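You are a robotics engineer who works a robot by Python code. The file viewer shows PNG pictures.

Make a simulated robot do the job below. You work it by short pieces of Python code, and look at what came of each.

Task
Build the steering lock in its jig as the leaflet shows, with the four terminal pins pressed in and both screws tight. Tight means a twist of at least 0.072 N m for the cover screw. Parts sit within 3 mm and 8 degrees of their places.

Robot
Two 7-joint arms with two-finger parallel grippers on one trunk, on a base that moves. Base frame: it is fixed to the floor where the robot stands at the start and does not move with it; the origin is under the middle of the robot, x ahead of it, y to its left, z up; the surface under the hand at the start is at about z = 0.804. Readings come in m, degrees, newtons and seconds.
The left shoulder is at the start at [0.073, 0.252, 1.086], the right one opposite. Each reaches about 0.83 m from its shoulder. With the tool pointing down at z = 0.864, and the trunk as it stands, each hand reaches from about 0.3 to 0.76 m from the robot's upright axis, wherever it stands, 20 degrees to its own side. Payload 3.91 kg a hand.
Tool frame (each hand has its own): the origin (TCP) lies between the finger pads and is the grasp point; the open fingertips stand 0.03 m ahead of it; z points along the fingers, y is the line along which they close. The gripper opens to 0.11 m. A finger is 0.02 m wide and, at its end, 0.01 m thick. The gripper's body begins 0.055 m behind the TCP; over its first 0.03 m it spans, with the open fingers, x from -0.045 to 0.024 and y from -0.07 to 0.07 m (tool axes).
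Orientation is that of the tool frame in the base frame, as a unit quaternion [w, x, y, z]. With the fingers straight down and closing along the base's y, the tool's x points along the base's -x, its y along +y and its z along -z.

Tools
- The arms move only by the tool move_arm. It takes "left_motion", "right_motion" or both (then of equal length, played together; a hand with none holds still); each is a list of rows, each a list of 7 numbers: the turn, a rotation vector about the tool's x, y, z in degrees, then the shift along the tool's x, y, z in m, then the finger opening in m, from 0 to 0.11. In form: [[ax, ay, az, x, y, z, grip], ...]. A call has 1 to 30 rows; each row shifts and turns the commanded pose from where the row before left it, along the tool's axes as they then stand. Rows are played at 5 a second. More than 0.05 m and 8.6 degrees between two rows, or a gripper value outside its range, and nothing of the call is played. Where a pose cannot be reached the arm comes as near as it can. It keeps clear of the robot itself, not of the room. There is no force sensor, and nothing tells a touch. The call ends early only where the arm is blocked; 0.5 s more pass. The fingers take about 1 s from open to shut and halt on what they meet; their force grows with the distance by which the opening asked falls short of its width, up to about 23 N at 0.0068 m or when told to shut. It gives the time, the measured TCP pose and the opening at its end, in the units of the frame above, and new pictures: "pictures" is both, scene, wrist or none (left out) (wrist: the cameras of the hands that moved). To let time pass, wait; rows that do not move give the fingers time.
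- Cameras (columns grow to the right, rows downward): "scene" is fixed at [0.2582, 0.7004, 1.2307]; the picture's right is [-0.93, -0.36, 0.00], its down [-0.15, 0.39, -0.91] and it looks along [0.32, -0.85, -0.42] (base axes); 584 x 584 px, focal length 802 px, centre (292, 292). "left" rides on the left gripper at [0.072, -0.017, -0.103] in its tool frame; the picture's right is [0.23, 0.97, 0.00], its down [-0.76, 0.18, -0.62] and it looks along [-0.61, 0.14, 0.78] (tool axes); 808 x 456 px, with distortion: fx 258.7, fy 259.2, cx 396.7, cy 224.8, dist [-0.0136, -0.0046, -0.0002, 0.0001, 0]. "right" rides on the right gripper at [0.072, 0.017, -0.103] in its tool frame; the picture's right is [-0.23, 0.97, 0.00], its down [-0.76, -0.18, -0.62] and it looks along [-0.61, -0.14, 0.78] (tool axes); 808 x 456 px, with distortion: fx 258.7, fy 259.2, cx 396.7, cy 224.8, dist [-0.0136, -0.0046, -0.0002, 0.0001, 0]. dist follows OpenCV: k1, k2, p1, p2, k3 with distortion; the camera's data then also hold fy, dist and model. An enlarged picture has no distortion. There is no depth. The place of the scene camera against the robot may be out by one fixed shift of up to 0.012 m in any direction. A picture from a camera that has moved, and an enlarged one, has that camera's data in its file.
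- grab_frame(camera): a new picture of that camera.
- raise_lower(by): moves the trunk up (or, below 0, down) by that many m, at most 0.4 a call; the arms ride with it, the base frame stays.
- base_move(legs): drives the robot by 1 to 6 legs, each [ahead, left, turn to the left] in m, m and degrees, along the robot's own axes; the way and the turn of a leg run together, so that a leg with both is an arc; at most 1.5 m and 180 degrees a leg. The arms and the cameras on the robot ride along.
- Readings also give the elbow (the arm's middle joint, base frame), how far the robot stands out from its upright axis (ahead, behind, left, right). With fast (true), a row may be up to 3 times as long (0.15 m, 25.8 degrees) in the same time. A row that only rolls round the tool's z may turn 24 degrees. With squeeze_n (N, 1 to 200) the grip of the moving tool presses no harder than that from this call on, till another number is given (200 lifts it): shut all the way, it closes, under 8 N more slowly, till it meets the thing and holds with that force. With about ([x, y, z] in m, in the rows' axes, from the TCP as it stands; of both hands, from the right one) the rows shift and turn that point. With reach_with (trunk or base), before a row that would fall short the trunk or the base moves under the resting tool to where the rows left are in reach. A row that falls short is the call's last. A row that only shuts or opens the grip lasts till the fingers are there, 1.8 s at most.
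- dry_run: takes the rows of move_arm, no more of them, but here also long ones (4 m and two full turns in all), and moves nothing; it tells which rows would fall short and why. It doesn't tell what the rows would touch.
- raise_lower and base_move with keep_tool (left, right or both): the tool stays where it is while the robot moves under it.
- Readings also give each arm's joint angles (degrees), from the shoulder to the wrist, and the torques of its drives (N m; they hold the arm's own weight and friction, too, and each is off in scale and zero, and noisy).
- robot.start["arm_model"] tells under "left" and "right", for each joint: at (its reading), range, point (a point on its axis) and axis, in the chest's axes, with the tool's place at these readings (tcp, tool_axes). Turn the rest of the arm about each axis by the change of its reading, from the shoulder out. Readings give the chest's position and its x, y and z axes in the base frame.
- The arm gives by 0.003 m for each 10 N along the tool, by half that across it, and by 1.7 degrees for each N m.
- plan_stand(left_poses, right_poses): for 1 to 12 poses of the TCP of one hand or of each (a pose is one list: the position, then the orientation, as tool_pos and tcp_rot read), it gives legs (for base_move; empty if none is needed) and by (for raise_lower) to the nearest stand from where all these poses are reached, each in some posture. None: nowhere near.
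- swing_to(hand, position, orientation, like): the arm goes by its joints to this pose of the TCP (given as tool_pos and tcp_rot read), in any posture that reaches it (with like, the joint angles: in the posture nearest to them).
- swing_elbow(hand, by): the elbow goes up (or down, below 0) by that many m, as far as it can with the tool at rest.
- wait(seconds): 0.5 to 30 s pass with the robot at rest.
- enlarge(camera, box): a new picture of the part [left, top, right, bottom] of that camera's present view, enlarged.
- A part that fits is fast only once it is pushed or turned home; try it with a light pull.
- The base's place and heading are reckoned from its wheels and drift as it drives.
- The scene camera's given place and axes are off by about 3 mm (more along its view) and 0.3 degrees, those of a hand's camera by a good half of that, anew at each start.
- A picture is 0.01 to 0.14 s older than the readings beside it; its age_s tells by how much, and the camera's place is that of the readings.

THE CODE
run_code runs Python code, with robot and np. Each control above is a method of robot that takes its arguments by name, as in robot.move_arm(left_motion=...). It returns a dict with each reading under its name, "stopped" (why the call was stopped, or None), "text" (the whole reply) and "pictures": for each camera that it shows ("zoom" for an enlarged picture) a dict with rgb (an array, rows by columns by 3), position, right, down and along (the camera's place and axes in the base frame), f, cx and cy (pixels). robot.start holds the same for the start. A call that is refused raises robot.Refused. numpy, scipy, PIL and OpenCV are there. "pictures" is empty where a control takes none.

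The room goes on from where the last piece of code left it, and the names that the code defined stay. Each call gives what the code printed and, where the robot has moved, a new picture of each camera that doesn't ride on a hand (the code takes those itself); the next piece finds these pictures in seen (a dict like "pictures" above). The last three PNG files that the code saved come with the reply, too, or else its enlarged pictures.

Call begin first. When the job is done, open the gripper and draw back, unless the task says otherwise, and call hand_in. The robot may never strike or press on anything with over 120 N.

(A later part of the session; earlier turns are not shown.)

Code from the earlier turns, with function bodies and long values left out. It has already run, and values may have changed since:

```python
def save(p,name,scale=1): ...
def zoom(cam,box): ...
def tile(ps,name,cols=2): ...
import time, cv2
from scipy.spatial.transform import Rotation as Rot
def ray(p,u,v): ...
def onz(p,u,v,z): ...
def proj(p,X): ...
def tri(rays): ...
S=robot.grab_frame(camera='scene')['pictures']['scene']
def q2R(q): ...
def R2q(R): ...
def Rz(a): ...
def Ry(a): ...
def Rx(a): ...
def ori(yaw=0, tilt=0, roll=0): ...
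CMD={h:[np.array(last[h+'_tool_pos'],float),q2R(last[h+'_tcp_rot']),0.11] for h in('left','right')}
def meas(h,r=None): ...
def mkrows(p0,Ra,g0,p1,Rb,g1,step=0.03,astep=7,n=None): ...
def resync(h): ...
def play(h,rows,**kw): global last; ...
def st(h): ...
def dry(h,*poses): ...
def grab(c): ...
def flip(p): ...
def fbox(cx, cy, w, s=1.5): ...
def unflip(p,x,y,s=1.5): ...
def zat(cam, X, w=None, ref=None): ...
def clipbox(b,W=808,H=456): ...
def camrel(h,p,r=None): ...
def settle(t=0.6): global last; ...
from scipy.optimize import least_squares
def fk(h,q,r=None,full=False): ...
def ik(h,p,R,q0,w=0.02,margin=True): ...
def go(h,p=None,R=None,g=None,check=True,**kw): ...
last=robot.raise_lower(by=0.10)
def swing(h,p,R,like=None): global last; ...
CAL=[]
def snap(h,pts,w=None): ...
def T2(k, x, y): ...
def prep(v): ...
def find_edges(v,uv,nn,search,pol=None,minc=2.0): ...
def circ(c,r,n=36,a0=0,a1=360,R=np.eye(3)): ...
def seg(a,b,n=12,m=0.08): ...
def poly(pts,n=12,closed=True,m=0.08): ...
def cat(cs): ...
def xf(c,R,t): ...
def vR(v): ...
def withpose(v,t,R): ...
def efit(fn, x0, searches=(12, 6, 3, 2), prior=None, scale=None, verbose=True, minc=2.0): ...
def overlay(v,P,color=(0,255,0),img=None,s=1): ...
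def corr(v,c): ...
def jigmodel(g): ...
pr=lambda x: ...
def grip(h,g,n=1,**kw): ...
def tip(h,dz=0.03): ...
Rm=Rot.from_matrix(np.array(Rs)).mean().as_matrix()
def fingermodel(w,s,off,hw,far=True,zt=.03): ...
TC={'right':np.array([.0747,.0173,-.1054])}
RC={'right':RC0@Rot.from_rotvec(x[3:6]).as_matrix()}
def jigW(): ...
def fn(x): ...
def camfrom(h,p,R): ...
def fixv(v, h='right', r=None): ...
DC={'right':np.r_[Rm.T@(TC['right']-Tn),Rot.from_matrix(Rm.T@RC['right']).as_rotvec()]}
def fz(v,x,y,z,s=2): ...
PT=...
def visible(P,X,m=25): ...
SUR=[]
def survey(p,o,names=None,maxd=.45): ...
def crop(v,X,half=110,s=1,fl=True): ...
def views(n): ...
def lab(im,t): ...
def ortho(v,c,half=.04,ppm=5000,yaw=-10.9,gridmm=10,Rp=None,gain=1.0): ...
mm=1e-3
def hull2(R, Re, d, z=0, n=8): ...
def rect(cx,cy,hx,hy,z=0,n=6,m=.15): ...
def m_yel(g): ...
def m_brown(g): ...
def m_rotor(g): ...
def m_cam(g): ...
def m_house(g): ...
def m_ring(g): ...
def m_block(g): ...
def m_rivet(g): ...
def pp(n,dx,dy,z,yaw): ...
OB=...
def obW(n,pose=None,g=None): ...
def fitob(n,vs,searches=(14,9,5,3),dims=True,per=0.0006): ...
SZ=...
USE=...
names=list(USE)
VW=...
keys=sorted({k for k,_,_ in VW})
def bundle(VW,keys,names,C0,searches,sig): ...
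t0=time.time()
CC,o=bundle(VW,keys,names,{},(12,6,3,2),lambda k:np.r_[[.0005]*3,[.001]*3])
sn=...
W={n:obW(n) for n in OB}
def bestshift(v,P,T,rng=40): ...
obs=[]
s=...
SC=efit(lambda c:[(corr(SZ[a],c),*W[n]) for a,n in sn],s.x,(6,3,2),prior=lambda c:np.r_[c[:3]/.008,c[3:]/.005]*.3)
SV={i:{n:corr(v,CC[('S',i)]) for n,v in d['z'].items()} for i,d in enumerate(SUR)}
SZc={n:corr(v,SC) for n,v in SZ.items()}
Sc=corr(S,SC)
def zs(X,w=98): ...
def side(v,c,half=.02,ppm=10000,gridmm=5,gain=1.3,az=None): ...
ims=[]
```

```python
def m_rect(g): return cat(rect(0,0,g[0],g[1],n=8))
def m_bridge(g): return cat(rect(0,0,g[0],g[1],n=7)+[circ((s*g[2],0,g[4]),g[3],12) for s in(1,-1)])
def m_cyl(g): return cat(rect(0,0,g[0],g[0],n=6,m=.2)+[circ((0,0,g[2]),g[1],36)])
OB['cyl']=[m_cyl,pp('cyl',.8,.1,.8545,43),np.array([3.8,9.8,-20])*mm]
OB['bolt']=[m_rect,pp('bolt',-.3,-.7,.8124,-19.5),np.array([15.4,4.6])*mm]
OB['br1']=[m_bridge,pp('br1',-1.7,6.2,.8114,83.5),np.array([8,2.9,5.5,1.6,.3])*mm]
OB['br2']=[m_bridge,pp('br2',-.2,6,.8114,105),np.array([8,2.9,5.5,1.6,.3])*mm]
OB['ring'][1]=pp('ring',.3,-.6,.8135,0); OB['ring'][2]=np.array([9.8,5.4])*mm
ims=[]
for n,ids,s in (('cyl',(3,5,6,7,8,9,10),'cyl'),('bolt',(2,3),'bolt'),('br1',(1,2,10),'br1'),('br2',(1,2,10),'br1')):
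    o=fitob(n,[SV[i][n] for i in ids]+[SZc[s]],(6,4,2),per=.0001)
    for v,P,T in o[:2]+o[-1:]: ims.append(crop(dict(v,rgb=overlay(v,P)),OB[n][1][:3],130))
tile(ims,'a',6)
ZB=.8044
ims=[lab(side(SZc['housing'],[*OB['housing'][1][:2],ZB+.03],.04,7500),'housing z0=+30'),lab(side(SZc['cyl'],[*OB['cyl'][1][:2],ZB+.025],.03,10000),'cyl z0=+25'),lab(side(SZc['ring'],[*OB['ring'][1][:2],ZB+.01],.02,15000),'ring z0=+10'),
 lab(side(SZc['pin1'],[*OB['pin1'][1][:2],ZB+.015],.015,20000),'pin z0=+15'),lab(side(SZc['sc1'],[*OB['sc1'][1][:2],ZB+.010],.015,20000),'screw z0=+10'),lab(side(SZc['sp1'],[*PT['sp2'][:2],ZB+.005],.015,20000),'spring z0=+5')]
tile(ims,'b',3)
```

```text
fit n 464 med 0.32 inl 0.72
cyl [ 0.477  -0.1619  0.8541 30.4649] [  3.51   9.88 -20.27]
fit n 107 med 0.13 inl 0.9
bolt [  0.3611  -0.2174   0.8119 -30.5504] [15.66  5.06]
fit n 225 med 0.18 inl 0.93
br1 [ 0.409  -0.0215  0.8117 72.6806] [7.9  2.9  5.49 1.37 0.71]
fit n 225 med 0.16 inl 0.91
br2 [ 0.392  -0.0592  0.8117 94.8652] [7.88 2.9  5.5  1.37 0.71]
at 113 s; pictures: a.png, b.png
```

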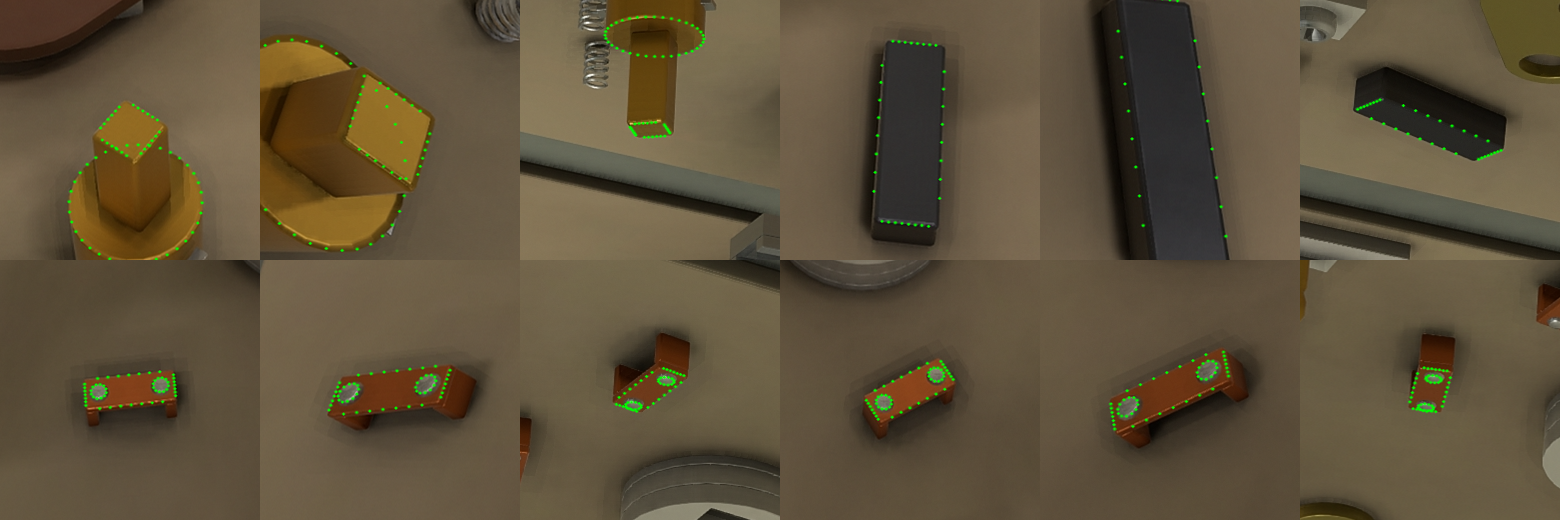

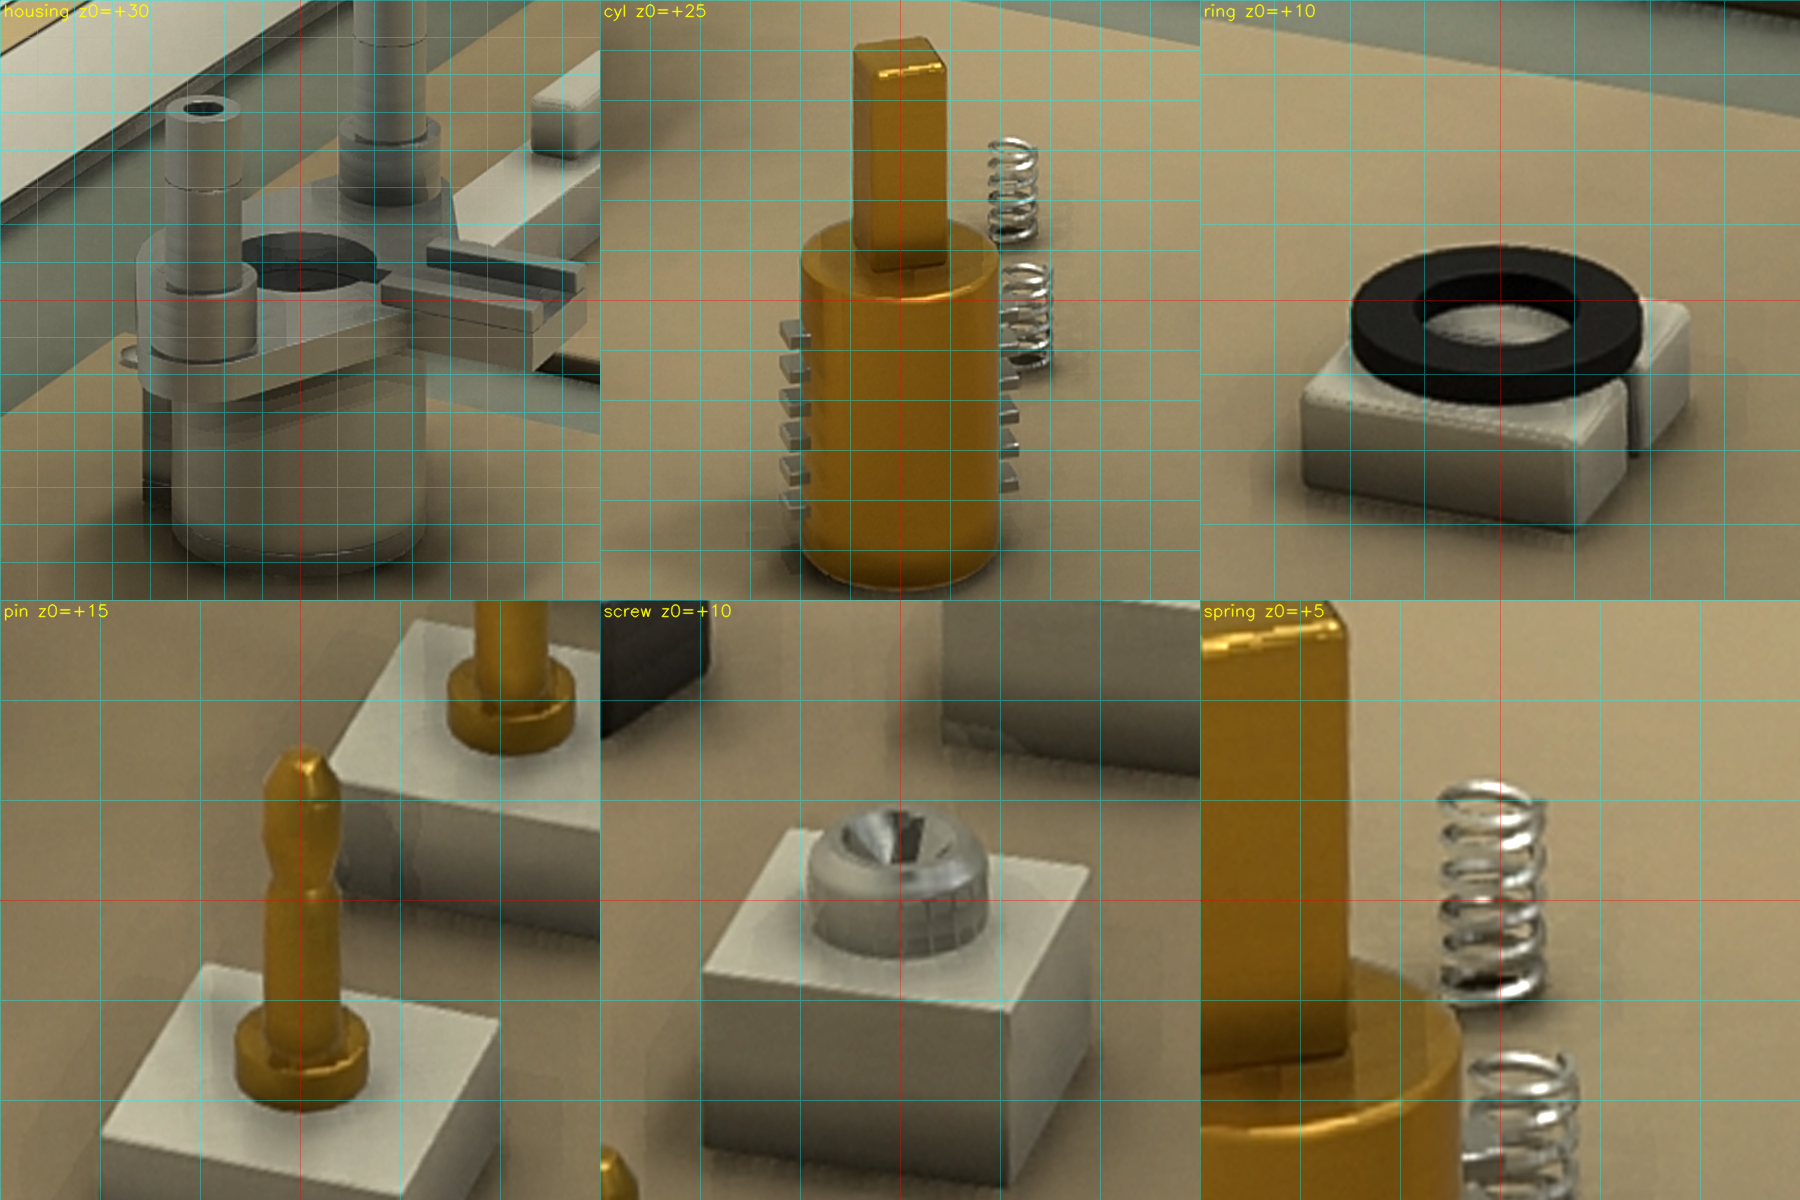

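```python
FULL={'right':{k:v for k,v in CAL[0]['full'].items()}}
def wz(h,X,w=135,tool=False):
    p,R,_=CMD[h]; ref=withpose(FULL[h],*camfrom(h,p,R))
    if tool: X=p+R@np.array(X)
    v=fixv(zat(h,X,w,ref),h); prep(v); return v
def toolof(h,v):
    Rt=vR(v)@RC[h].T; return v['position']-Rt@TC[h],Rt
def setpose(h,v,t,R): return withpose(v,*camfrom(h,t,R))
def finger_mask(h,t,R,w,P,cam,marg=.0006):
    # True where the ray cam->P passes a finger (boxes in the tool frame)
    o=R.T@(cam-t); Q=(P-t)@R; d=Q-o; hit=np.zeros(len(P),bool)
    boxes=[]
    for s in(1,-1):
        for z0,z1,th in((.006,.030,.0108),(-.055,.008,.017)):
            y0,y1=sorted((s*(w/2),s*(w/2+th))); boxes.append(([-.0102,y0,z0],[.0102,y1,z1]))
    boxes.append(([-.045,-.07,-.2],[.024,.07,-.052]))
    for lo,hi in boxes:
        lo=np.array(lo)-marg;hi=np.array(hi)+marg
        with np.errstate(divide='ignore',invalid='ignore'):
            a=(lo-o)/d;b=(hi-o)/d
        t0=np.minimum(a,b).max(1);t1=np.maximum(a,b).min(1)
        hit|=(t0<t1)&(t0<1)&(t1>0)
    return hit
def locate(h,items,searches=(10,5,3,2),w=None,keep=None,verbose=False,rsig=.0012,vs=None):
    # items: list of (centre, box width, (P,T)); returns true tool pose
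    if vs is None: vs=[wz(h,c,bw) for c,bw,_ in items]
    t,R=toolof(h,vs[0]); w=last[h+'_grip_width']; ms=[]
    for v,(c,bw,(P,T)) in zip(vs,items):
        k=~finger_mask(h,t,R,w,P,v['position'],.0012)
        if keep is not None: k&=keep(P,v['position'])
        ms.append((P[k],T[k]))
    c0=np.mean([it[0] for it in items],0)
    def pose(x):
        D=Rot.from_rotvec(x[3:]).as_matrix(); return c0+D@(t-c0)+x[:3],D@R
    def fn(x): return [(setpose(h,v,*pose(x)),P,T) for v,(P,T) in zip(vs,ms)]
    x=efit(fn,np.zeros(6),searches,prior=lambda x:np.r_[x[:3]/.001,x[3:]/rsig]*.5,verbose=verbose,scale=.001)
    locate.o=fn(x); locate.sd=efit.sd
    return pose(x)
def item(n,bw=135): return (OB[n][1][:3].copy(),bw,obW(n))
def perr(h,t,R): 
    p,Rc,_=CMD[h]; return ((t-p)*1000).round(2),np.degrees(Rot.from_matrix(R@Rc.T).as_rotvec()).round(2)
JY=OB['jig'][1][3]; JC=OB['jig'][1][:3].copy(); BJ=Rz(JY)
go('right',[.42,.0,1.0],ori(JY),v=False)
go('right',[JC[0],JC[1],.90],ori(JY),v=False); settle(.5)
for d in ([0,0,0],[.2,0,0],[.2,0,0],[0,.2,0],[-.4,0,0],[0,-.2,0],[0,0,-10],[0,0,-10],[0,0,20]):
    go('right',CMD['right'][0]+np.array(d)*mm,v=False); settle(.5)
    t,R=locate('right',[item('jig',230)]); print(d,*perr('right',t,R),(locate.sd[:3]*1000).round(2),((meas('right')[0]-CMD['right'][0])*1000).round(1))
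```

```text
[0, 0, 0] [ 0.52  1.54 -2.3 ] [ 0.02 -0.19 -0.1 ] [0.02 0.01 0.05] [-0.2  1.3 -2.4]
[0.2, 0, 0] [ 0.74  0.62 -2.32] [-0.01 -0.21 -0.09] [0.02 0.01 0.05] [ 0.4  1.1 -3.4]
[0.2, 0, 0] [ 0.53  0.66 -2.33] [-0.01 -0.2  -0.09] [0.02 0.01 0.05] [ 0.2  1.1 -3.4]
[0, 0.2, 0] [-0.41  0.06 -2.29] [ 0.02 -0.2  -0.08] [0.02 0.01 0.05] [-0.3 -0.2 -1.8]
[-0.4, 0, 0] [-0.01  0.03 -2.31] [ 0.03 -0.2  -0.09] [0.02 0.01 0.05] [ 0.2 -0.2 -1.8]
[0, -0.2, 0] [-0.06  0.32 -1.32] [-0.03 -0.22 -0.1 ] [0.02 0.01 0.05] [ 0.7  0.6 -1.7]
[0, 0, -10] [-0.65 -0.71 -1.34] [-0.   -0.21 -0.08] [0.02 0.01 0.04] [-1.3 -1.  -0.7]
[0, 0, -10] [-0.62 -1.23 -0.41] [-0.03 -0.22 -0.09] [0.02 0.01 0.04] [-0.5 -0.5 -0.5]
[0, 0, 20] [-2.41  0.2  -0.78] [-0.01 -0.24 -0.1 ] [0.02 0.01 0.05] [-2.6  0.3 -0.7]
at 126 s; pictures: scene, 411_zoom.png, 414_zoom.png, 417_zoom.png
```

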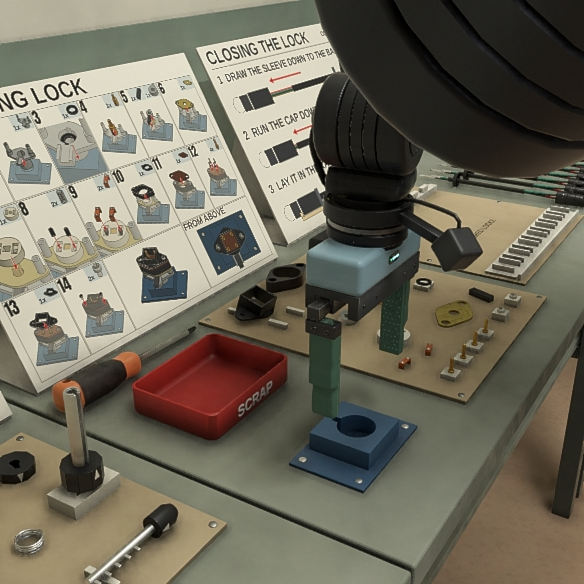

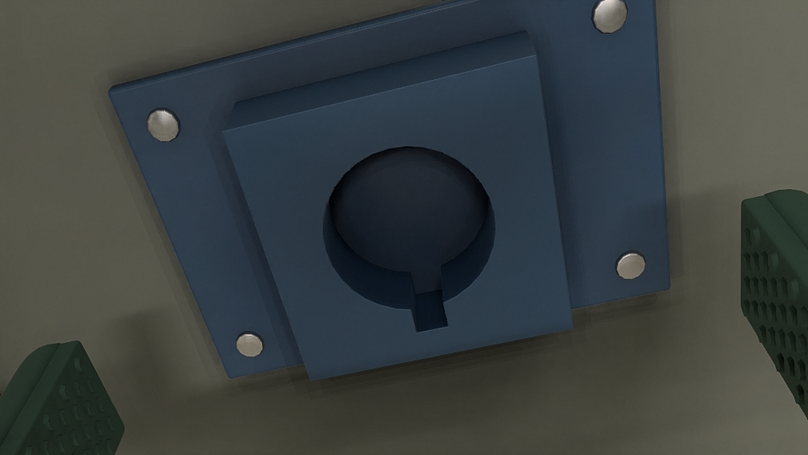

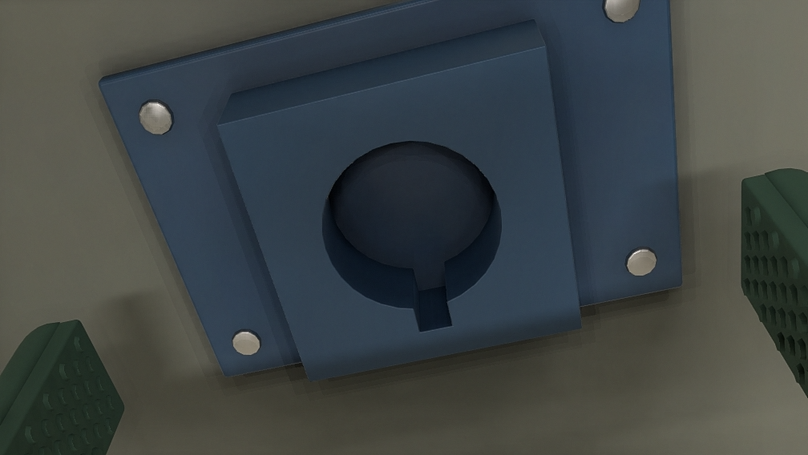

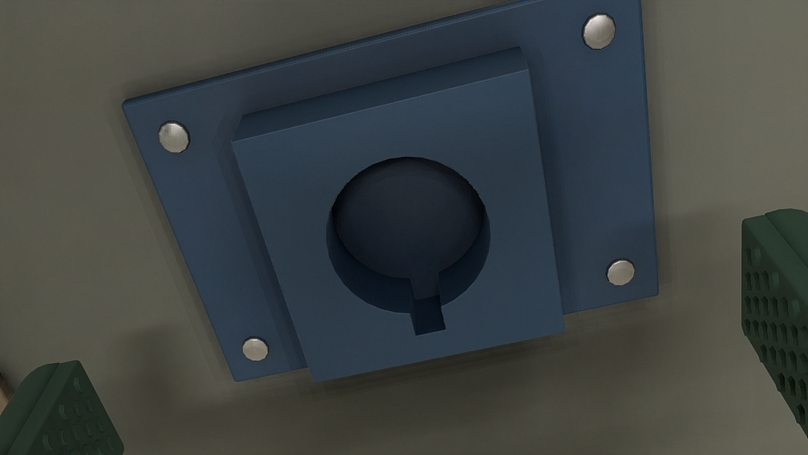

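```python
def fingerfit(h,v,w,verbose=False):
    def fn(x):
        vv=withpose(v,TC[h]+x,RC[h]); return [(vv,*cat([fingermodel(w,1,.00071,.00968,w>.05),fingermodel(w,-1,.00071,.00968,True)]))]
    x=efit(fn,np.zeros(3),(10,5,3,2),prior=lambda x:x/.002*.3,verbose=verbose,scale=.001); fingerfit.o=fn(x); return x
grip('right',.06); go('right',[JC[0],JC[1],.885],ori(JY),v=False); settle(1)
def scenefinger(v,t,R,w):
    # silhouette edges of far finger pad's inner face
    P,T=xf(cat([seg((-.00968,-(w/2+.0007),.03),(.00968,-(w/2+.0007),.03),14),seg((-.00968,-(w/2+.0007),.03),(-.00968,-(w/2+.0007),.012),10)]),R,t)
    x=efit(lambda x:[(corr(v,np.r_[x,0,0,0,0]),P,T)],np.zeros(2),(10,5,3,2),verbose=False,scale=.001); scenefinger.o=(corr(v,np.r_[x,0,0,0,0]),P); return -x
p0=CMD['right'][0].copy(); LOG=[]
for k in range(9):
    go('right',p0+np.array([.25*k,0,0])*mm,v=False); settle(.5)
    v=wz('right',JC,300); w=last['right_grip_width']
    t,R=locate('right',[item('jig',230)],vs=[v]); f=fingerfit('right',v,w)
    sv=zs(p0+[0,-.03,-.025]); sf=scenefinger(sv,p0,R,w)
    print(k,'jig-based',((t-p0)*1000).round(2),'cam in tool',(f*1000).round(2),'sum',((t-R@f-p0)*1000).round(2),'scene',(sf*1000).round(2))
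tile([overlay(*fingerfit.o[0][:2]),overlay(*scenefinger.o)],'a')
```

```text
grip 0.06
0 jig-based [-2.1   0.2  -1.68] cam in tool [ 0.54  0.1  -0.74] sum [-1.58 -0.01 -2.41] scene [1.65 1.89]
1 jig-based [-1.28  0.22 -1.6 ] cam in tool [ 0.58  0.13 -0.8 ] sum [-0.73 -0.02 -2.39] scene [0.87 1.71]
2 jig-based [-1.21  0.17 -1.58] cam in tool [ 0.58  0.13 -0.79] sum [-0.66 -0.06 -2.38] scene [0.81 1.65]
3 jig-based [ 0.15 -0.39 -1.61] cam in tool [ 0.58  0.12 -0.78] sum [ 0.7  -0.62 -2.39] scene [-0.32  1.16]
4 jig-based [ 0.13 -0.37 -1.62] cam in tool [ 0.52  0.08 -0.65] sum [ 0.62 -0.55 -2.27] scene [-0.31  1.16]
5 jig-based [ 0.13 -0.37 -1.57] cam in tool [ 0.59  0.13 -0.85] sum [ 0.69 -0.61 -2.42] scene [-0.3   1.17]
6 jig-based [ 0.98 -0.08 -1.61] cam in tool [ 0.58  0.14 -0.84] sum [ 1.53 -0.33 -2.45] scene [-1.25  1.14]
7 jig-based [ 0.93  0.   -0.53] cam in tool [ 0.62  0.15 -0.9 ] sum [ 1.51 -0.27 -1.43] scene [-1.2   0.31]
8 jig-based [ 1.   -0.04 -0.57] cam in tool [ 0.6   0.15 -0.88] sum [ 1.56 -0.3  -1.45] scene [-1.22  0.3 ]
at 137 s; pictures: scene, a.png
```

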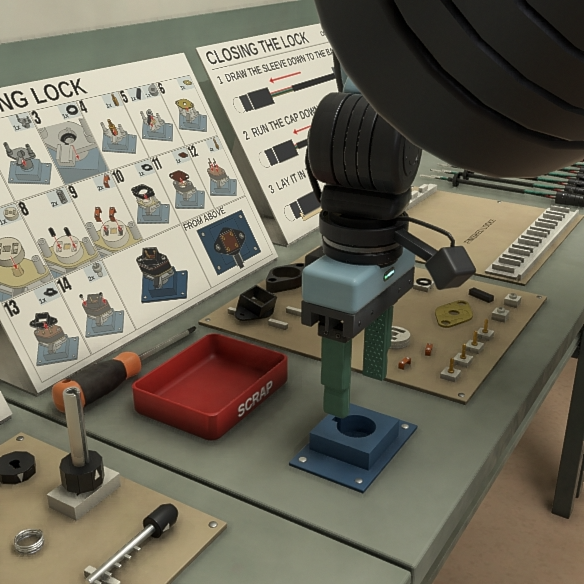

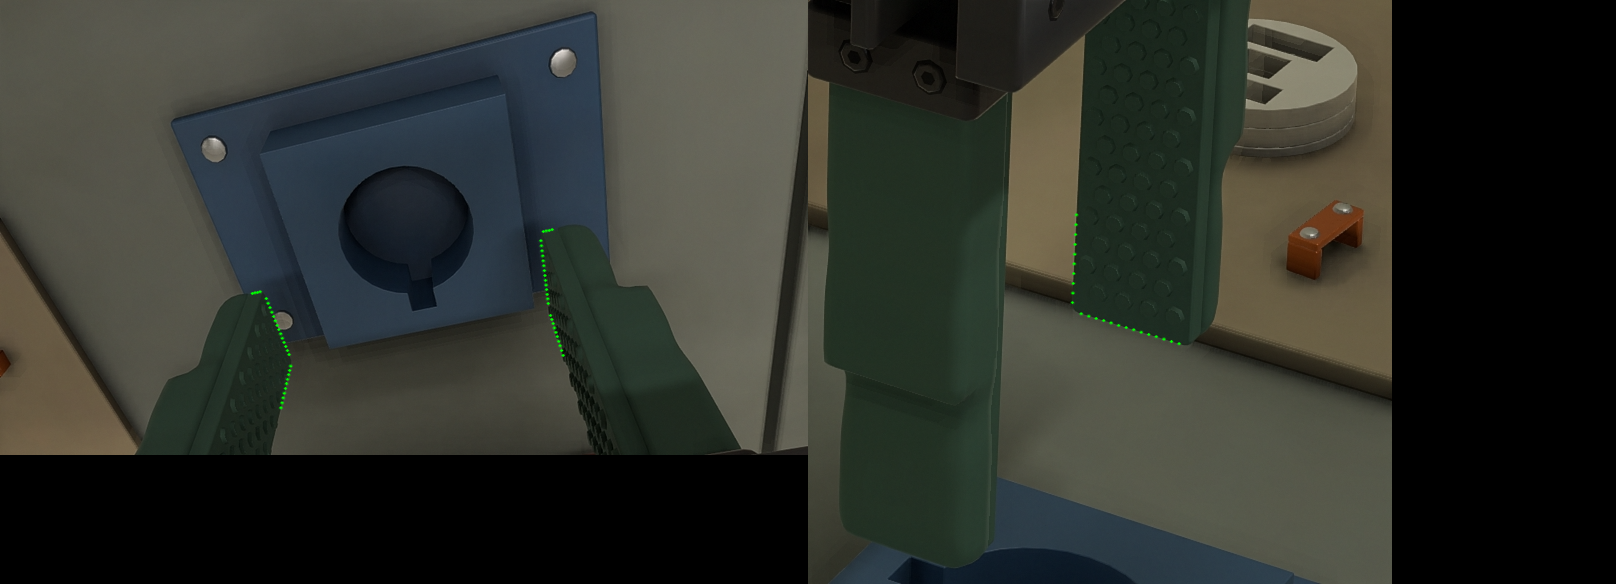

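```python
LA=Rz(24.5)
def obs(tag=''):
    t,R=locate('right',[item('jig',230)]); p=CMD['right'][0]
    print(tag,'cmd',((p-p0)@LA*1000).round(2),'act',((t-p0)@LA*1000).round(2),'rot',perr('right',t,R)[1],'read',((meas('right')[0]-p0)@LA*1000).round(1),'chest',last['chest position'],last['t'])
    return t,R
for k in range(6):
    go('right',v=False); obs('zero')
for k in range(2):
    settle(2); obs('wait')
for k in range(14):
    go('right',CMD['right'][0]+LA@[-.2*mm,0,0],v=False); obs('step')
```

```text
zero cmd [ 1.82 -0.83  0.  ] act [ 0.89 -0.38 -0.66] rot [-0.09 -0.23 -0.09] read [ 0.5  0.4 -0.8] chest [0.0281, 0.0006, 1.2001] 137.1
zero cmd [ 1.82 -0.83  0.  ] act [ 0.88 -0.38 -0.65] rot [-0.09 -0.23 -0.09] read [ 0.5  0.4 -0.8] chest [0.0281, 0.0006, 1.2001] 137.4
zero cmd [ 1.82 -0.83  0.  ] act [ 0.88 -0.33 -0.64] rot [-0.1  -0.23 -0.09] read [ 0.6  0.5 -0.8] chest [0.0281, 0.0006, 1.2001] 137.7
zero cmd [ 1.82 -0.83  0.  ] act [ 0.87 -0.33 -0.63] rot [-0.1  -0.23 -0.09] read [ 0.6  0.5 -0.8] chest [0.0282, 0.0006, 1.2001] 138.0
zero cmd [ 1.82 -0.83  0.  ] act [ 0.88 -0.33 -0.65] rot [-0.11 -0.23 -0.09] read [ 0.6  0.5 -0.8] chest [0.0281, 0.0006, 1.2001] 138.3
zero cmd [ 1.82 -0.83  0.  ] act [ 0.88 -0.33 -0.64] rot [-0.1  -0.23 -0.09] read [ 0.6  0.5 -0.8] chest [0.0281, 0.0006, 1.2001] 138.6
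wait cmd [ 1.82 -0.83  0.  ] act [ 0.87 -0.35 -0.63] rot [-0.09 -0.23 -0.09] read [ 0.6  0.5 -0.8] chest [0.0281, 0.0006, 1.2001] 140.6
wait cmd [ 1.82 -0.83  0.  ] act [ 0.88 -0.36 -0.65] rot [-0.1  -0.23 -0.09] read [ 0.6  0.5 -0.8] chest [0.0281, 0.0006, 1.2001] 142.6
step cmd [ 1.62 -0.83  0.  ] act [ 0.87 -0.34 -0.63] rot [-0.1  -0.22 -0.09] read [ 0.6  0.5 -0.8] chest [0.0281, 0.0006, 1.2001] 142.9
step cmd [ 1.42 -0.83  0.  ] act [ 0.7  -1.41 -0.67] rot [-0.03 -0.23 -0.08] read [ 0.1 -1.1 -0.5] chest [0.0282, 0.0006, 1.2001] 143.3
step cmd [ 1.22 -0.83  0.  ] act [ 0.75 -1.41 -0.63] rot [-0.03 -0.24 -0.07] read [ 0.1 -1.1 -0.4] chest [0.0281, 0.0006, 1.2001] 143.6
step cmd [ 1.02 -0.83  0.  ] act [ 0.88 -0.47 -1.58] rot [-0.03 -0.24 -0.08] read [ 0.9 -0.6 -1.9] chest [0.0281, 0.0006, 1.2001] 144.1
step cmd [ 0.82 -0.83  0.  ] act [-0.18 -0.29 -1.72] rot [-0.07 -0.22 -0.07] read [-0.2 -0.7 -0.8] chest [0.0281, 0.0006, 1.2001] 144.6
step cmd [ 0.62 -0.83  0.  ] act [-0.07 -0.39 -1.62] rot [-0.07 -0.23 -0.08] read [-0.1 -0.7 -0.8] chest [0.0282, 0.0006, 1.2001] 144.9
step cmd [ 0.42 -0.83  0.  ] act [-0.01 -0.46 -1.58] rot [-0.06 -0.24 -0.09] read [-0.  -0.8 -0.7] chest [0.0281, 0.0006, 1.2001] 145.2
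step cmd [ 0.22 -0.83  0.  ] act [ 0.01 -0.46 -1.58] rot [-0.07 -0.24 -0.09] read [-0.  -0.8 -0.7] chest [0.0282, 0.0006, 1.2001] 145.5
step cmd [ 0.02 -0.83  0.  ] act [-1.36 -1.26 -0.62] rot [-0.04 -0.16 -0.05] read [-2.5 -1.8 -0.3] chest [0.0281, 0.0005, 1.2001] 146.0
step cmd [-0.18 -0.83  0.  ] act [-1.1  -1.36 -0.59] rot [-0.06 -0.18 -0.07] read [-2.2 -1.9 -0.3] chest [0.0282, 0.0006, 1.2001] 146.3
step cmd [-0.38 -0.83  0.  ] act [-1.01 -1.5  -0.53] rot [-0.04 -0.19 -0.08] read [-2.1 -2.  -0.2] chest [0.0281, 0.0006, 1.2001] 146.6
step cmd [-0.58 -0.83  0.  ] act [-2.03 -0.55 -0.71] rot [-0.05 -0.21 -0.1 ] read [-3.1  0.4 -0.8] chest [0.0281, 0.0006, 1.2001] 147.1
step cmd [-0.78 -0.83  0.  ] act [-1.97 -0.46 -0.57] rot [-0.04 -0.22 -0.08] read [-3.1  0.4 -0.7] chest [0.0282, 0.0006, 1.2001] 147.4
step cmd [-0.98 -0.83  0.  ] act [-1.95 -0.44 -0.55] rot [-0.05 -0.22 -0.06] read [-3.1  0.4 -0.7] chest [0.0281, 0.0006, 1.2001] 147.7
at 148 s; pictures: scene, 498_zoom.png, 500_zoom.png, 502_zoom.png
```

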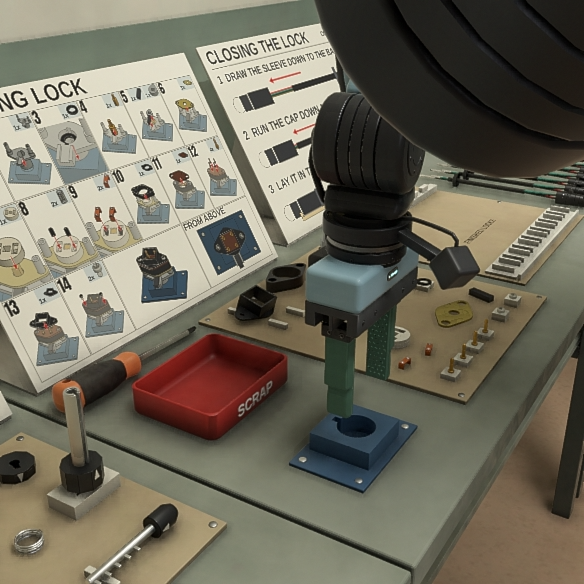

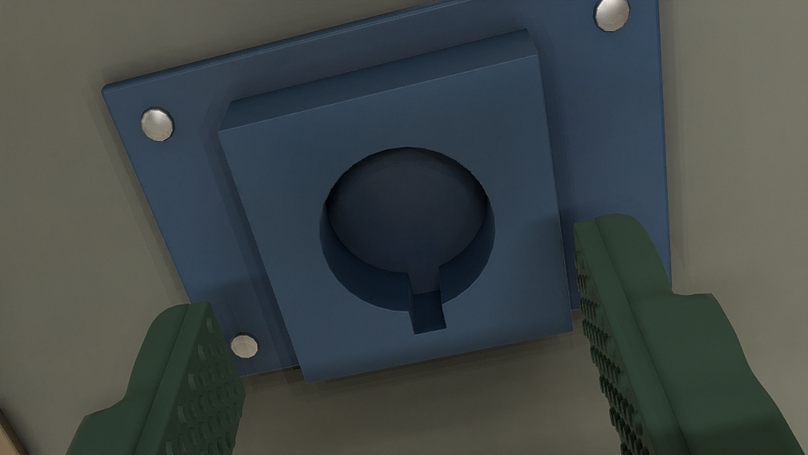

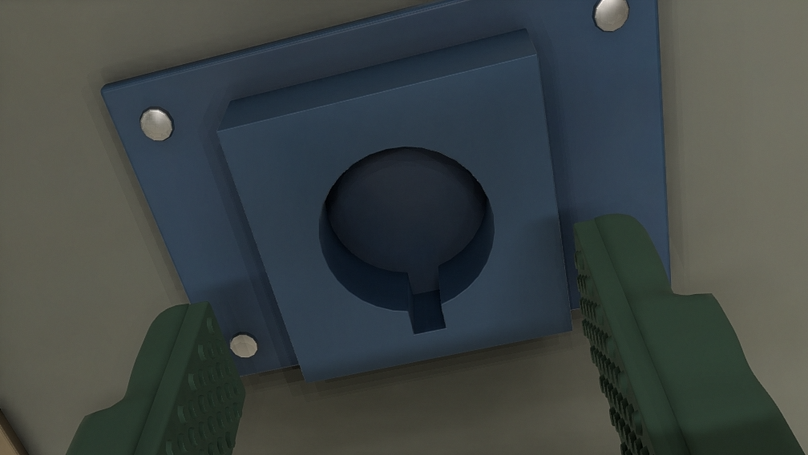

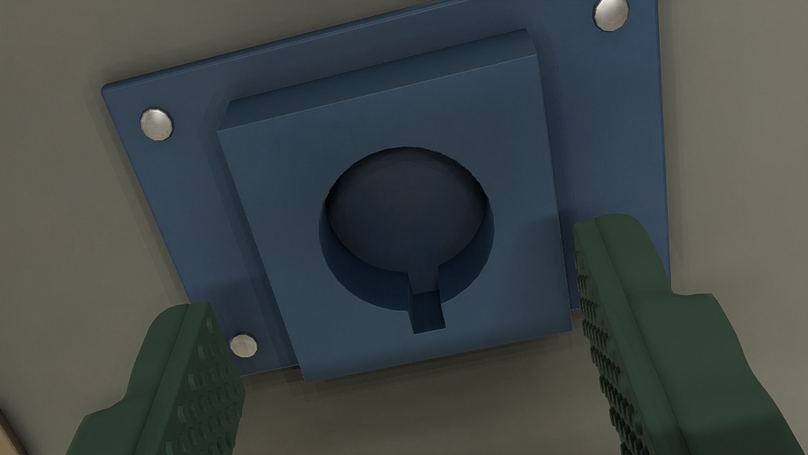

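```python
def obs(tag=''):
    t,R=locate('right',[item('jig',230)]); p=CMD['right'][0]
    print(tag,'cmd',((p-p0)@LA*1000).round(2),'act',((t-p0)@LA*1000).round(2),'rot',perr('right',t,R)[1],'base cmd',(p*1000).round(2))
    LOG.append((p.copy(),t)); return t,R
for k in range(14):
    go('right',CMD['right'][0]+LA@[.2*mm,0,0],v=False); obs('back')
for k in range(14):
    go('right',CMD['right'][0]+[0,0,-.5*mm],v=False); obs('down')
for k in range(7):
    go('right',CMD['right'][0]+[0,0,1*mm],v=False); obs('up')
save(locate.o[0][0],'a',.3)
```

```text
back cmd [-0.78 -0.83  0.  ] act [-2.05 -1.32 -0.59] rot [-0.05 -0.18 -0.07] base cmd [417.52 123.49 885.  ]
back cmd [-0.58 -0.83  0.  ] act [-2.02 -1.36 -0.53] rot [-0.04 -0.19 -0.05] base cmd [417.7  123.57 885.  ]
back cmd [-0.38 -0.83  0.  ] act [-1.98 -1.47 -0.51] rot [-0.04 -0.19 -0.06] base cmd [417.88 123.66 885.  ]
back cmd [-0.18 -0.83  0.  ] act [-1.97 -1.47 -0.5 ] rot [-0.04 -0.2  -0.07] base cmd [418.06 123.74 885.  ]
back cmd [ 0.02 -0.83  0.  ] act [-0.82 -1.74 -0.44] rot [-0.03 -0.17 -0.06] base cmd [418.25 123.82 885.  ]
back cmd [ 0.22 -0.83  0.  ] act [ 0.21 -1.81 -0.42] rot [-0.04 -0.26 -0.09] base cmd [418.43 123.91 885.  ]
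back cmd [ 0.42 -0.83  0.  ] act [ 0.22 -1.68 -1.46] rot [-0.09 -0.2  -0.1 ] base cmd [418.61 123.99 885.  ]
back cmd [ 0.62 -0.83  0.  ] act [ 0.22 -1.68 -1.46] rot [-0.09 -0.22 -0.1 ] base cmd [418.79 124.07 885.  ]
back cmd [ 0.82 -0.83  0.  ] act [ 0.31 -1.56 -0.18] rot [-0.01 -0.22 -0.1 ] base cmd [418.97 124.15 885.  ]
back cmd [ 1.02 -0.83  0.  ] act [ 0.24 -1.66 -0.58] rot [-0.05 -0.17 -0.09] base cmd [419.16 124.24 885.  ]
back cmd [ 1.22 -0.83  0.  ] act [ 1.27 -1.84 -0.46] rot [-0.04 -0.2  -0.1 ] base cmd [419.34 124.32 885.  ]
back cmd [ 1.42 -0.83  0.  ] act [ 1.19 -1.7  -0.45] rot [-0.04 -0.18 -0.09] base cmd [419.52 124.4  885.  ]
back cmd [ 1.62 -0.83  0.  ] act [ 1.09 -1.63 -1.53] rot [-0.03 -0.2  -0.07] base cmd [419.7  124.49 885.  ]
back cmd [ 1.82 -0.83  0.  ] act [ 1.17 -1.55 -0.55] rot [-0.05 -0.2  -0.07] base cmd [419.88 124.57 885.  ]
down cmd [ 1.82 -0.83 -0.5 ] act [ 1.17 -1.7  -1.5 ] rot [-0.04 -0.2  -0.1 ] base cmd [419.88 124.57 884.5 ]
down cmd [ 1.82 -0.83 -1.  ] act [ 0.37 -0.7  -1.6 ] rot [-0.01 -0.19 -0.03] base cmd [419.88 124.57 884.  ]
down cmd [ 1.82 -0.83 -1.5 ] act [ 1.59 -1.39 -1.58] rot [-0.04 -0.22 -0.11] base cmd [419.88 124.57 883.5 ]
down cmd [ 1.82 -0.83 -2.  ] act [ 1.58 -1.14 -2.62] rot [-0.02 -0.21 -0.06] base cmd [419.88 124.57 883.  ]
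down cmd [ 1.82 -0.83 -2.5 ] act [ 1.6  -1.14 -2.67] rot [-0.02 -0.23 -0.06] base cmd [419.88 124.57 882.5 ]
down cmd [ 1.82 -0.83 -3.  ] act [ 1.66 -1.06 -3.66] rot [-0.1  -0.22 -0.09] base cmd [419.88 124.57 882.  ]
down cmd [ 1.82 -0.83 -3.5 ] act [ 1.67 -1.05 -3.67] rot [-0.1  -0.23 -0.09] base cmd [419.88 124.57 881.5 ]
down cmd [ 1.82 -0.83 -4.  ] act [ 0.6  -0.95 -3.7 ] rot [-0.02 -0.21 -0.05] base cmd [419.88 124.57 881.  ]
down cmd [ 1.82 -0.83 -4.5 ] act [ 0.66 -1.04 -3.64] rot [-0.03 -0.21 -0.06] base cmd [419.88 124.57 880.5 ]
down cmd [ 1.82 -0.83 -5.  ] act [ 0.74 -1.18 -4.58] rot [-0.07 -0.22 -0.11] base cmd [419.88 124.57 880.  ]
down cmd [ 1.82 -0.83 -5.5 ] act [ 0.75 -1.18 -5.63] rot [-0.06 -0.22 -0.08] base cmd [419.88 124.57 879.5 ]
down cmd [ 1.82 -0.83 -6.  ] act [ 0.98 -0.42 -6.25] rot [-0.05 -0.17 -0.07] base cmd [419.88 124.57 879.  ]
down cmd [ 1.82 -0.83 -6.5 ] act [ 0.95 -0.65 -7.04] rot [-0.06 -0.16 -0.1 ] base cmd [419.88 124.57 878.5 ]
down cmd [ 1.82 -0.83 -7.  ] act [ 0.88 -0.62 -8.12] rot [-0.01 -0.19 -0.06] base cmd [419.88 124.57 878.  ]
up cmd [ 1.82 -0.83 -6.  ] act [ 0.96 -0.47 -7.15] rot [-0.04 -0.23 -0.07] base cmd [419.88 124.57 879.  ]
up cmd [ 1.82 -0.83 -5.  ] act [ 1.   -0.51 -6.08] rot [-0.05 -0.23 -0.08] base cmd [419.88 124.57 880.  ]
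up cmd [ 1.82 -0.83 -4.  ] act [ 1.   -0.56 -5.01] rot [-0.04 -0.24 -0.09] base cmd [419.88 124.57 881.  ]
up cmd [ 1.82 -0.83 -3.  ] act [ 1.03 -0.66 -3.89] rot [-0.01 -0.18 -0.09] base cmd [419.88 124.57 882.  ]
up cmd [ 1.82 -0.83 -2.  ] act [ 0.89 -0.68 -2.44] rot [-0.04 -0.23 -0.08] base cmd [419.88 124.57 883.  ]
up cmd [ 1.82 -0.83 -1.  ] act [ 0.92 -0.68 -2.41] rot [-0.04 -0.23 -0.07] base cmd [419.88 124.57 884.  ]
up cmd [ 1.82 -0.83  0.  ] act [ 0.94 -0.69 -1.4 ] rot [-0.04 -0.26 -0.07] base cmd [419.88 124.57 885.  ]
at 163 s; pictures: scene, a.png
```

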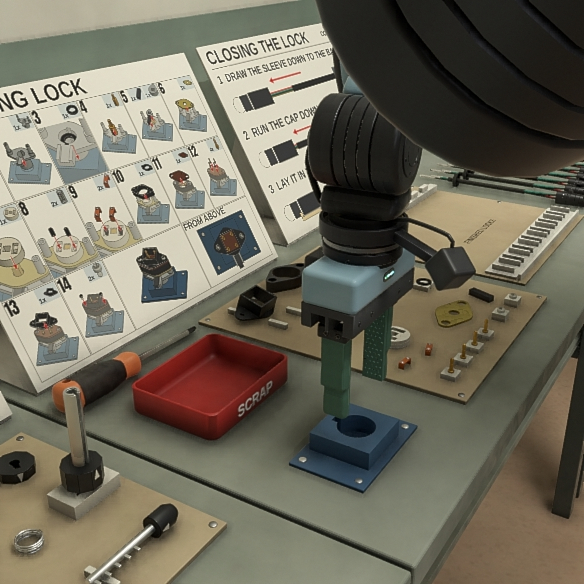

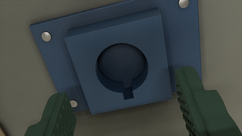

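```python
def obs(tag=''):
    t,R=locate('right',[item('jig',230)]); p=CMD['right'][0]
    print(tag,'cmd',((p-p0)@LA*1000).round(2),'act',((t-p0)@LA*1000).round(2),'tip',((t+R[:,2]*.035-p0)@LA*1000).round(2)[:2],'rot',perr('right',t,R)[1],last['t'])
    LOG.append((p.copy(),t)); return t,R
for k in range(6):
    go('right',CMD['right'][0]+[0,0,-2*mm],v=False); obs('down2')
for k in range(4):
    go('right',R=Rot.from_rotvec(LA@[0,np.radians(.25),0]).as_matrix()@CMD['right'][1],v=False); obs('tilt y')
for k in range(4):
    go('right',R=Rot.from_rotvec(LA@[np.radians(.25),0,0]).as_matrix()@CMD['right'][1],v=False); obs('tilt x')
for k in range(3):
    go('right',CMD['right'][0]+[0,0,4*mm],v=False); obs('up4')
for k in range(8):
    go('right',CMD['right'][0]+[0,0,-1*mm],v=False); obs('down1')
for d in ([1,0,0],[1,0,0],[0,1,0],[0,1,0],[-1,0,0],[-1,0,0],[0,-1,0],[0,-1,0]):
    go('right',CMD['right'][0]+LA@d*mm,v=False); obs('lat')
save(locate.o[0][0],'a',.3)
```

```text
down2 cmd [ 1.82 -0.83 -2.  ] act [-0.04 -0.61 -2.84] tip [ 0.07 -0.68] rot [-0.02 -0.22 -0.05] 163.8
down2 cmd [ 1.82 -0.83 -4.  ] act [ 0.09 -0.78 -4.84] tip [ 0.18 -0.84] rot [-0.04 -0.18 -0.09] 164.3
down2 cmd [ 1.82 -0.83 -6.  ] act [ 0.16 -0.76 -5.86] tip [ 0.23 -0.83] rot [-0.06 -0.16 -0.1 ] 164.7
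down2 cmd [ 1.82 -0.83 -8.  ] act [ 0.1  -0.68 -8.31] tip [ 0.19 -0.73] rot [-0.01 -0.17 -0.05] 165.3
down2 cmd [  1.82  -0.83 -10.  ] act [  0.95  -0.64 -10.66] tip [ 1.04 -0.69] rot [-0.02 -0.16 -0.06] 165.7
down2 cmd [  1.82  -0.83 -12.  ] act [  0.88  -0.59 -12.73] tip [ 0.98 -0.64] rot [-0.   -0.17 -0.06] 166.2
tilt y cmd [  1.82  -0.83 -12.  ] act [  1.26  -1.67 -12.71] tip [ 1.09 -1.71] rot [-0.07 -0.   -0.07] 166.7
tilt y cmd [  1.82  -0.83 -12.  ] act [  1.11  -1.6  -12.69] tip [ 0.92 -1.63] rot [ 0.03 -0.2  -0.06] 167.0
tilt y cmd [  1.82  -0.83 -12.  ] act [  1.51  -1.98 -12.64] tip [ 1.03 -2.02] rot [-0.08  0.02 -0.07] 167.5
tilt y cmd [  1.82  -0.83 -12.  ] act [  1.4   -1.73 -12.68] tip [ 0.88 -1.75] rot [ 0.02 -0.14 -0.06] 167.7
tilt x cmd [  1.82  -0.83 -12.  ] act [  1.3   -0.51 -12.67] tip [ 0.79 -0.53] rot [-0.19 -0.27 -0.05] 168.2
tilt x cmd [  1.82  -0.83 -12.  ] act [  1.46  -2.1  -12.61] tip [ 0.99 -1.82] rot [ 0.07 -0.22 -0.08] 168.8
tilt x cmd [  1.82  -0.83 -12.  ] act [  1.33  -1.73 -12.59] tip [ 0.83 -1.43] rot [-0.16 -0.27 -0.06] 169.0
tilt x cmd [  1.82  -0.83 -12.  ] act [  1.47  -1.15 -12.7 ] tip [ 0.98 -0.56] rot [ 0.05 -0.18 -0.1 ] 169.5
up4 cmd [ 1.82 -0.83 -8.  ] act [ 0.22 -1.83 -8.6 ] tip [-0.26 -1.23] rot [ 0.09 -0.21 -0.07] 170.1
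up4 cmd [ 1.82 -0.83 -4.  ] act [-0.54 -0.52 -4.23] tip [-1.    0.03] rot [ 0.01 -0.26 -0.11] 170.6
up4 cmd [ 1.82 -0.83  0.  ] act [-0.41 -0.56 -0.33] tip [-0.89 -0.  ] rot [ 0.   -0.24 -0.1 ] 171.3
down1 cmd [ 1.82 -0.83 -1.  ] act [-0.32 -0.71 -1.59] tip [-0.79 -0.17] rot [-0.01 -0.26 -0.1 ] 171.8
down1 cmd [ 1.82 -0.83 -2.  ] act [-0.38 -0.74 -3.22] tip [-0.84 -0.16] rot [ 0.06 -0.24 -0.06] 172.4
down1 cmd [ 1.82 -0.83 -3.  ] act [-0.42 -1.65 -4.3 ] tip [-0.89 -1.07] rot [ 0.05 -0.24 -0.07] 172.9
down1 cmd [ 1.82 -0.83 -4.  ] act [-0.43 -0.76 -5.48] tip [-0.94 -0.13] rot [ 0.09 -0.13 -0.07] 173.4
down1 cmd [ 1.82 -0.83 -5.  ] act [-0.38 -0.77 -5.47] tip [-0.89 -0.15] rot [ 0.08 -0.14 -0.08] 173.7
down1 cmd [ 1.82 -0.83 -6.  ] act [-0.49 -0.75 -6.53] tip [-0.96 -0.14] rot [ 0.1  -0.21 -0.06] 174.1
down1 cmd [ 1.82 -0.83 -7.  ] act [ 0.53 -0.77 -7.6 ] tip [ 0.06 -0.19] rot [ 0.06 -0.22 -0.05] 174.6
down1 cmd [ 1.82 -0.83 -8.  ] act [ 0.63 -0.75 -8.63] tip [ 0.12 -0.19] rot [-0.01 -0.18 -0.11] 175.1
lat cmd [ 2.82 -0.83 -8.  ] act [ 1.81 -1.03 -8.55] tip [ 1.34 -0.47] rot [ 0.02 -0.24 -0.1 ] 175.6
lat cmd [ 3.82 -0.83 -8.  ] act [ 3.02 -0.87 -8.93] tip [ 2.51 -0.29] rot [ 0.02 -0.17 -0.12] 176.1
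lat cmd [ 3.82  0.17 -8.  ] act [ 3.02 -0.66 -8.37] tip [ 2.55 -0.08] rot [ 0.04 -0.24 -0.07] 176.9
lat cmd [ 3.82  1.17 -8.  ] act [ 3.18  0.76 -9.18] tip [2.69 1.36] rot [ 0.05 -0.19 -0.08] 177.5
lat cmd [ 2.82  1.17 -8.  ] act [  2.19   0.93 -10.06] tip [1.71 1.55] rot [ 0.1  -0.19 -0.04] 177.9
lat cmd [ 1.82  1.17 -8.  ] act [ 1.03  0.92 -9.43] tip [0.57 1.55] rot [ 0.12 -0.2  -0.04] 178.6
lat cmd [ 1.82  0.17 -8.  ] act [ 0.99 -0.19 -9.7 ] tip [0.5  0.41] rot [ 0.07 -0.19 -0.08] 179.2
lat cmd [ 1.82 -0.83 -8.  ] act [ 0.97 -1.21 -9.61] tip [ 0.47 -0.61] rot [ 0.05 -0.18 -0.07] 179.8
at 180 s; pictures: scene, a.png
```

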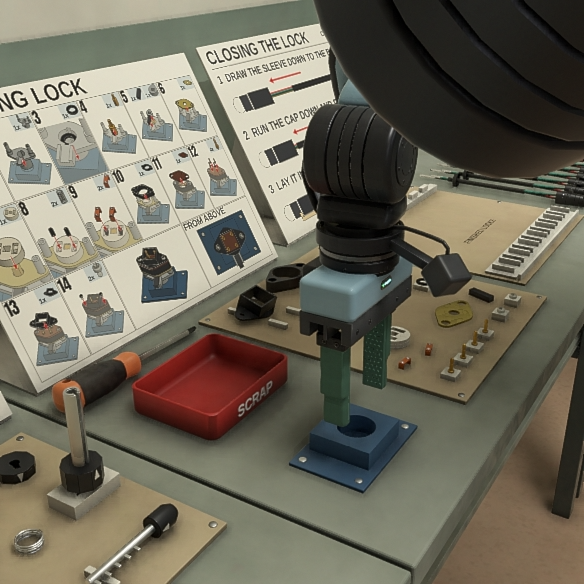

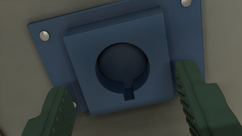

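```python
go('right',[JC[0],JC[1],.90],ori(JY),v=False)
go('right',[JC[0],JC[1],.90],ori(105),v=False); grip('right',.02); settle(.5)
t,R=locate('right',[item('jig',230)],verbose=True); print(perr('right',t,R))
sv=zs(t+[0,0,-.005],110)
save(lab(side(sv,t+R@[0,0,.0]+[0,0,-0.0],.04,12000,gain=1.6),'TCP centre'),'a')
```

```text
grip 0.0198
fit n 107 med 0.2 inl 0.95
(array([-0.05, -0.49, -0.27]), array([0.09, 0.03, 0.07]))
at 186 s; pictures: scene, a.png
```

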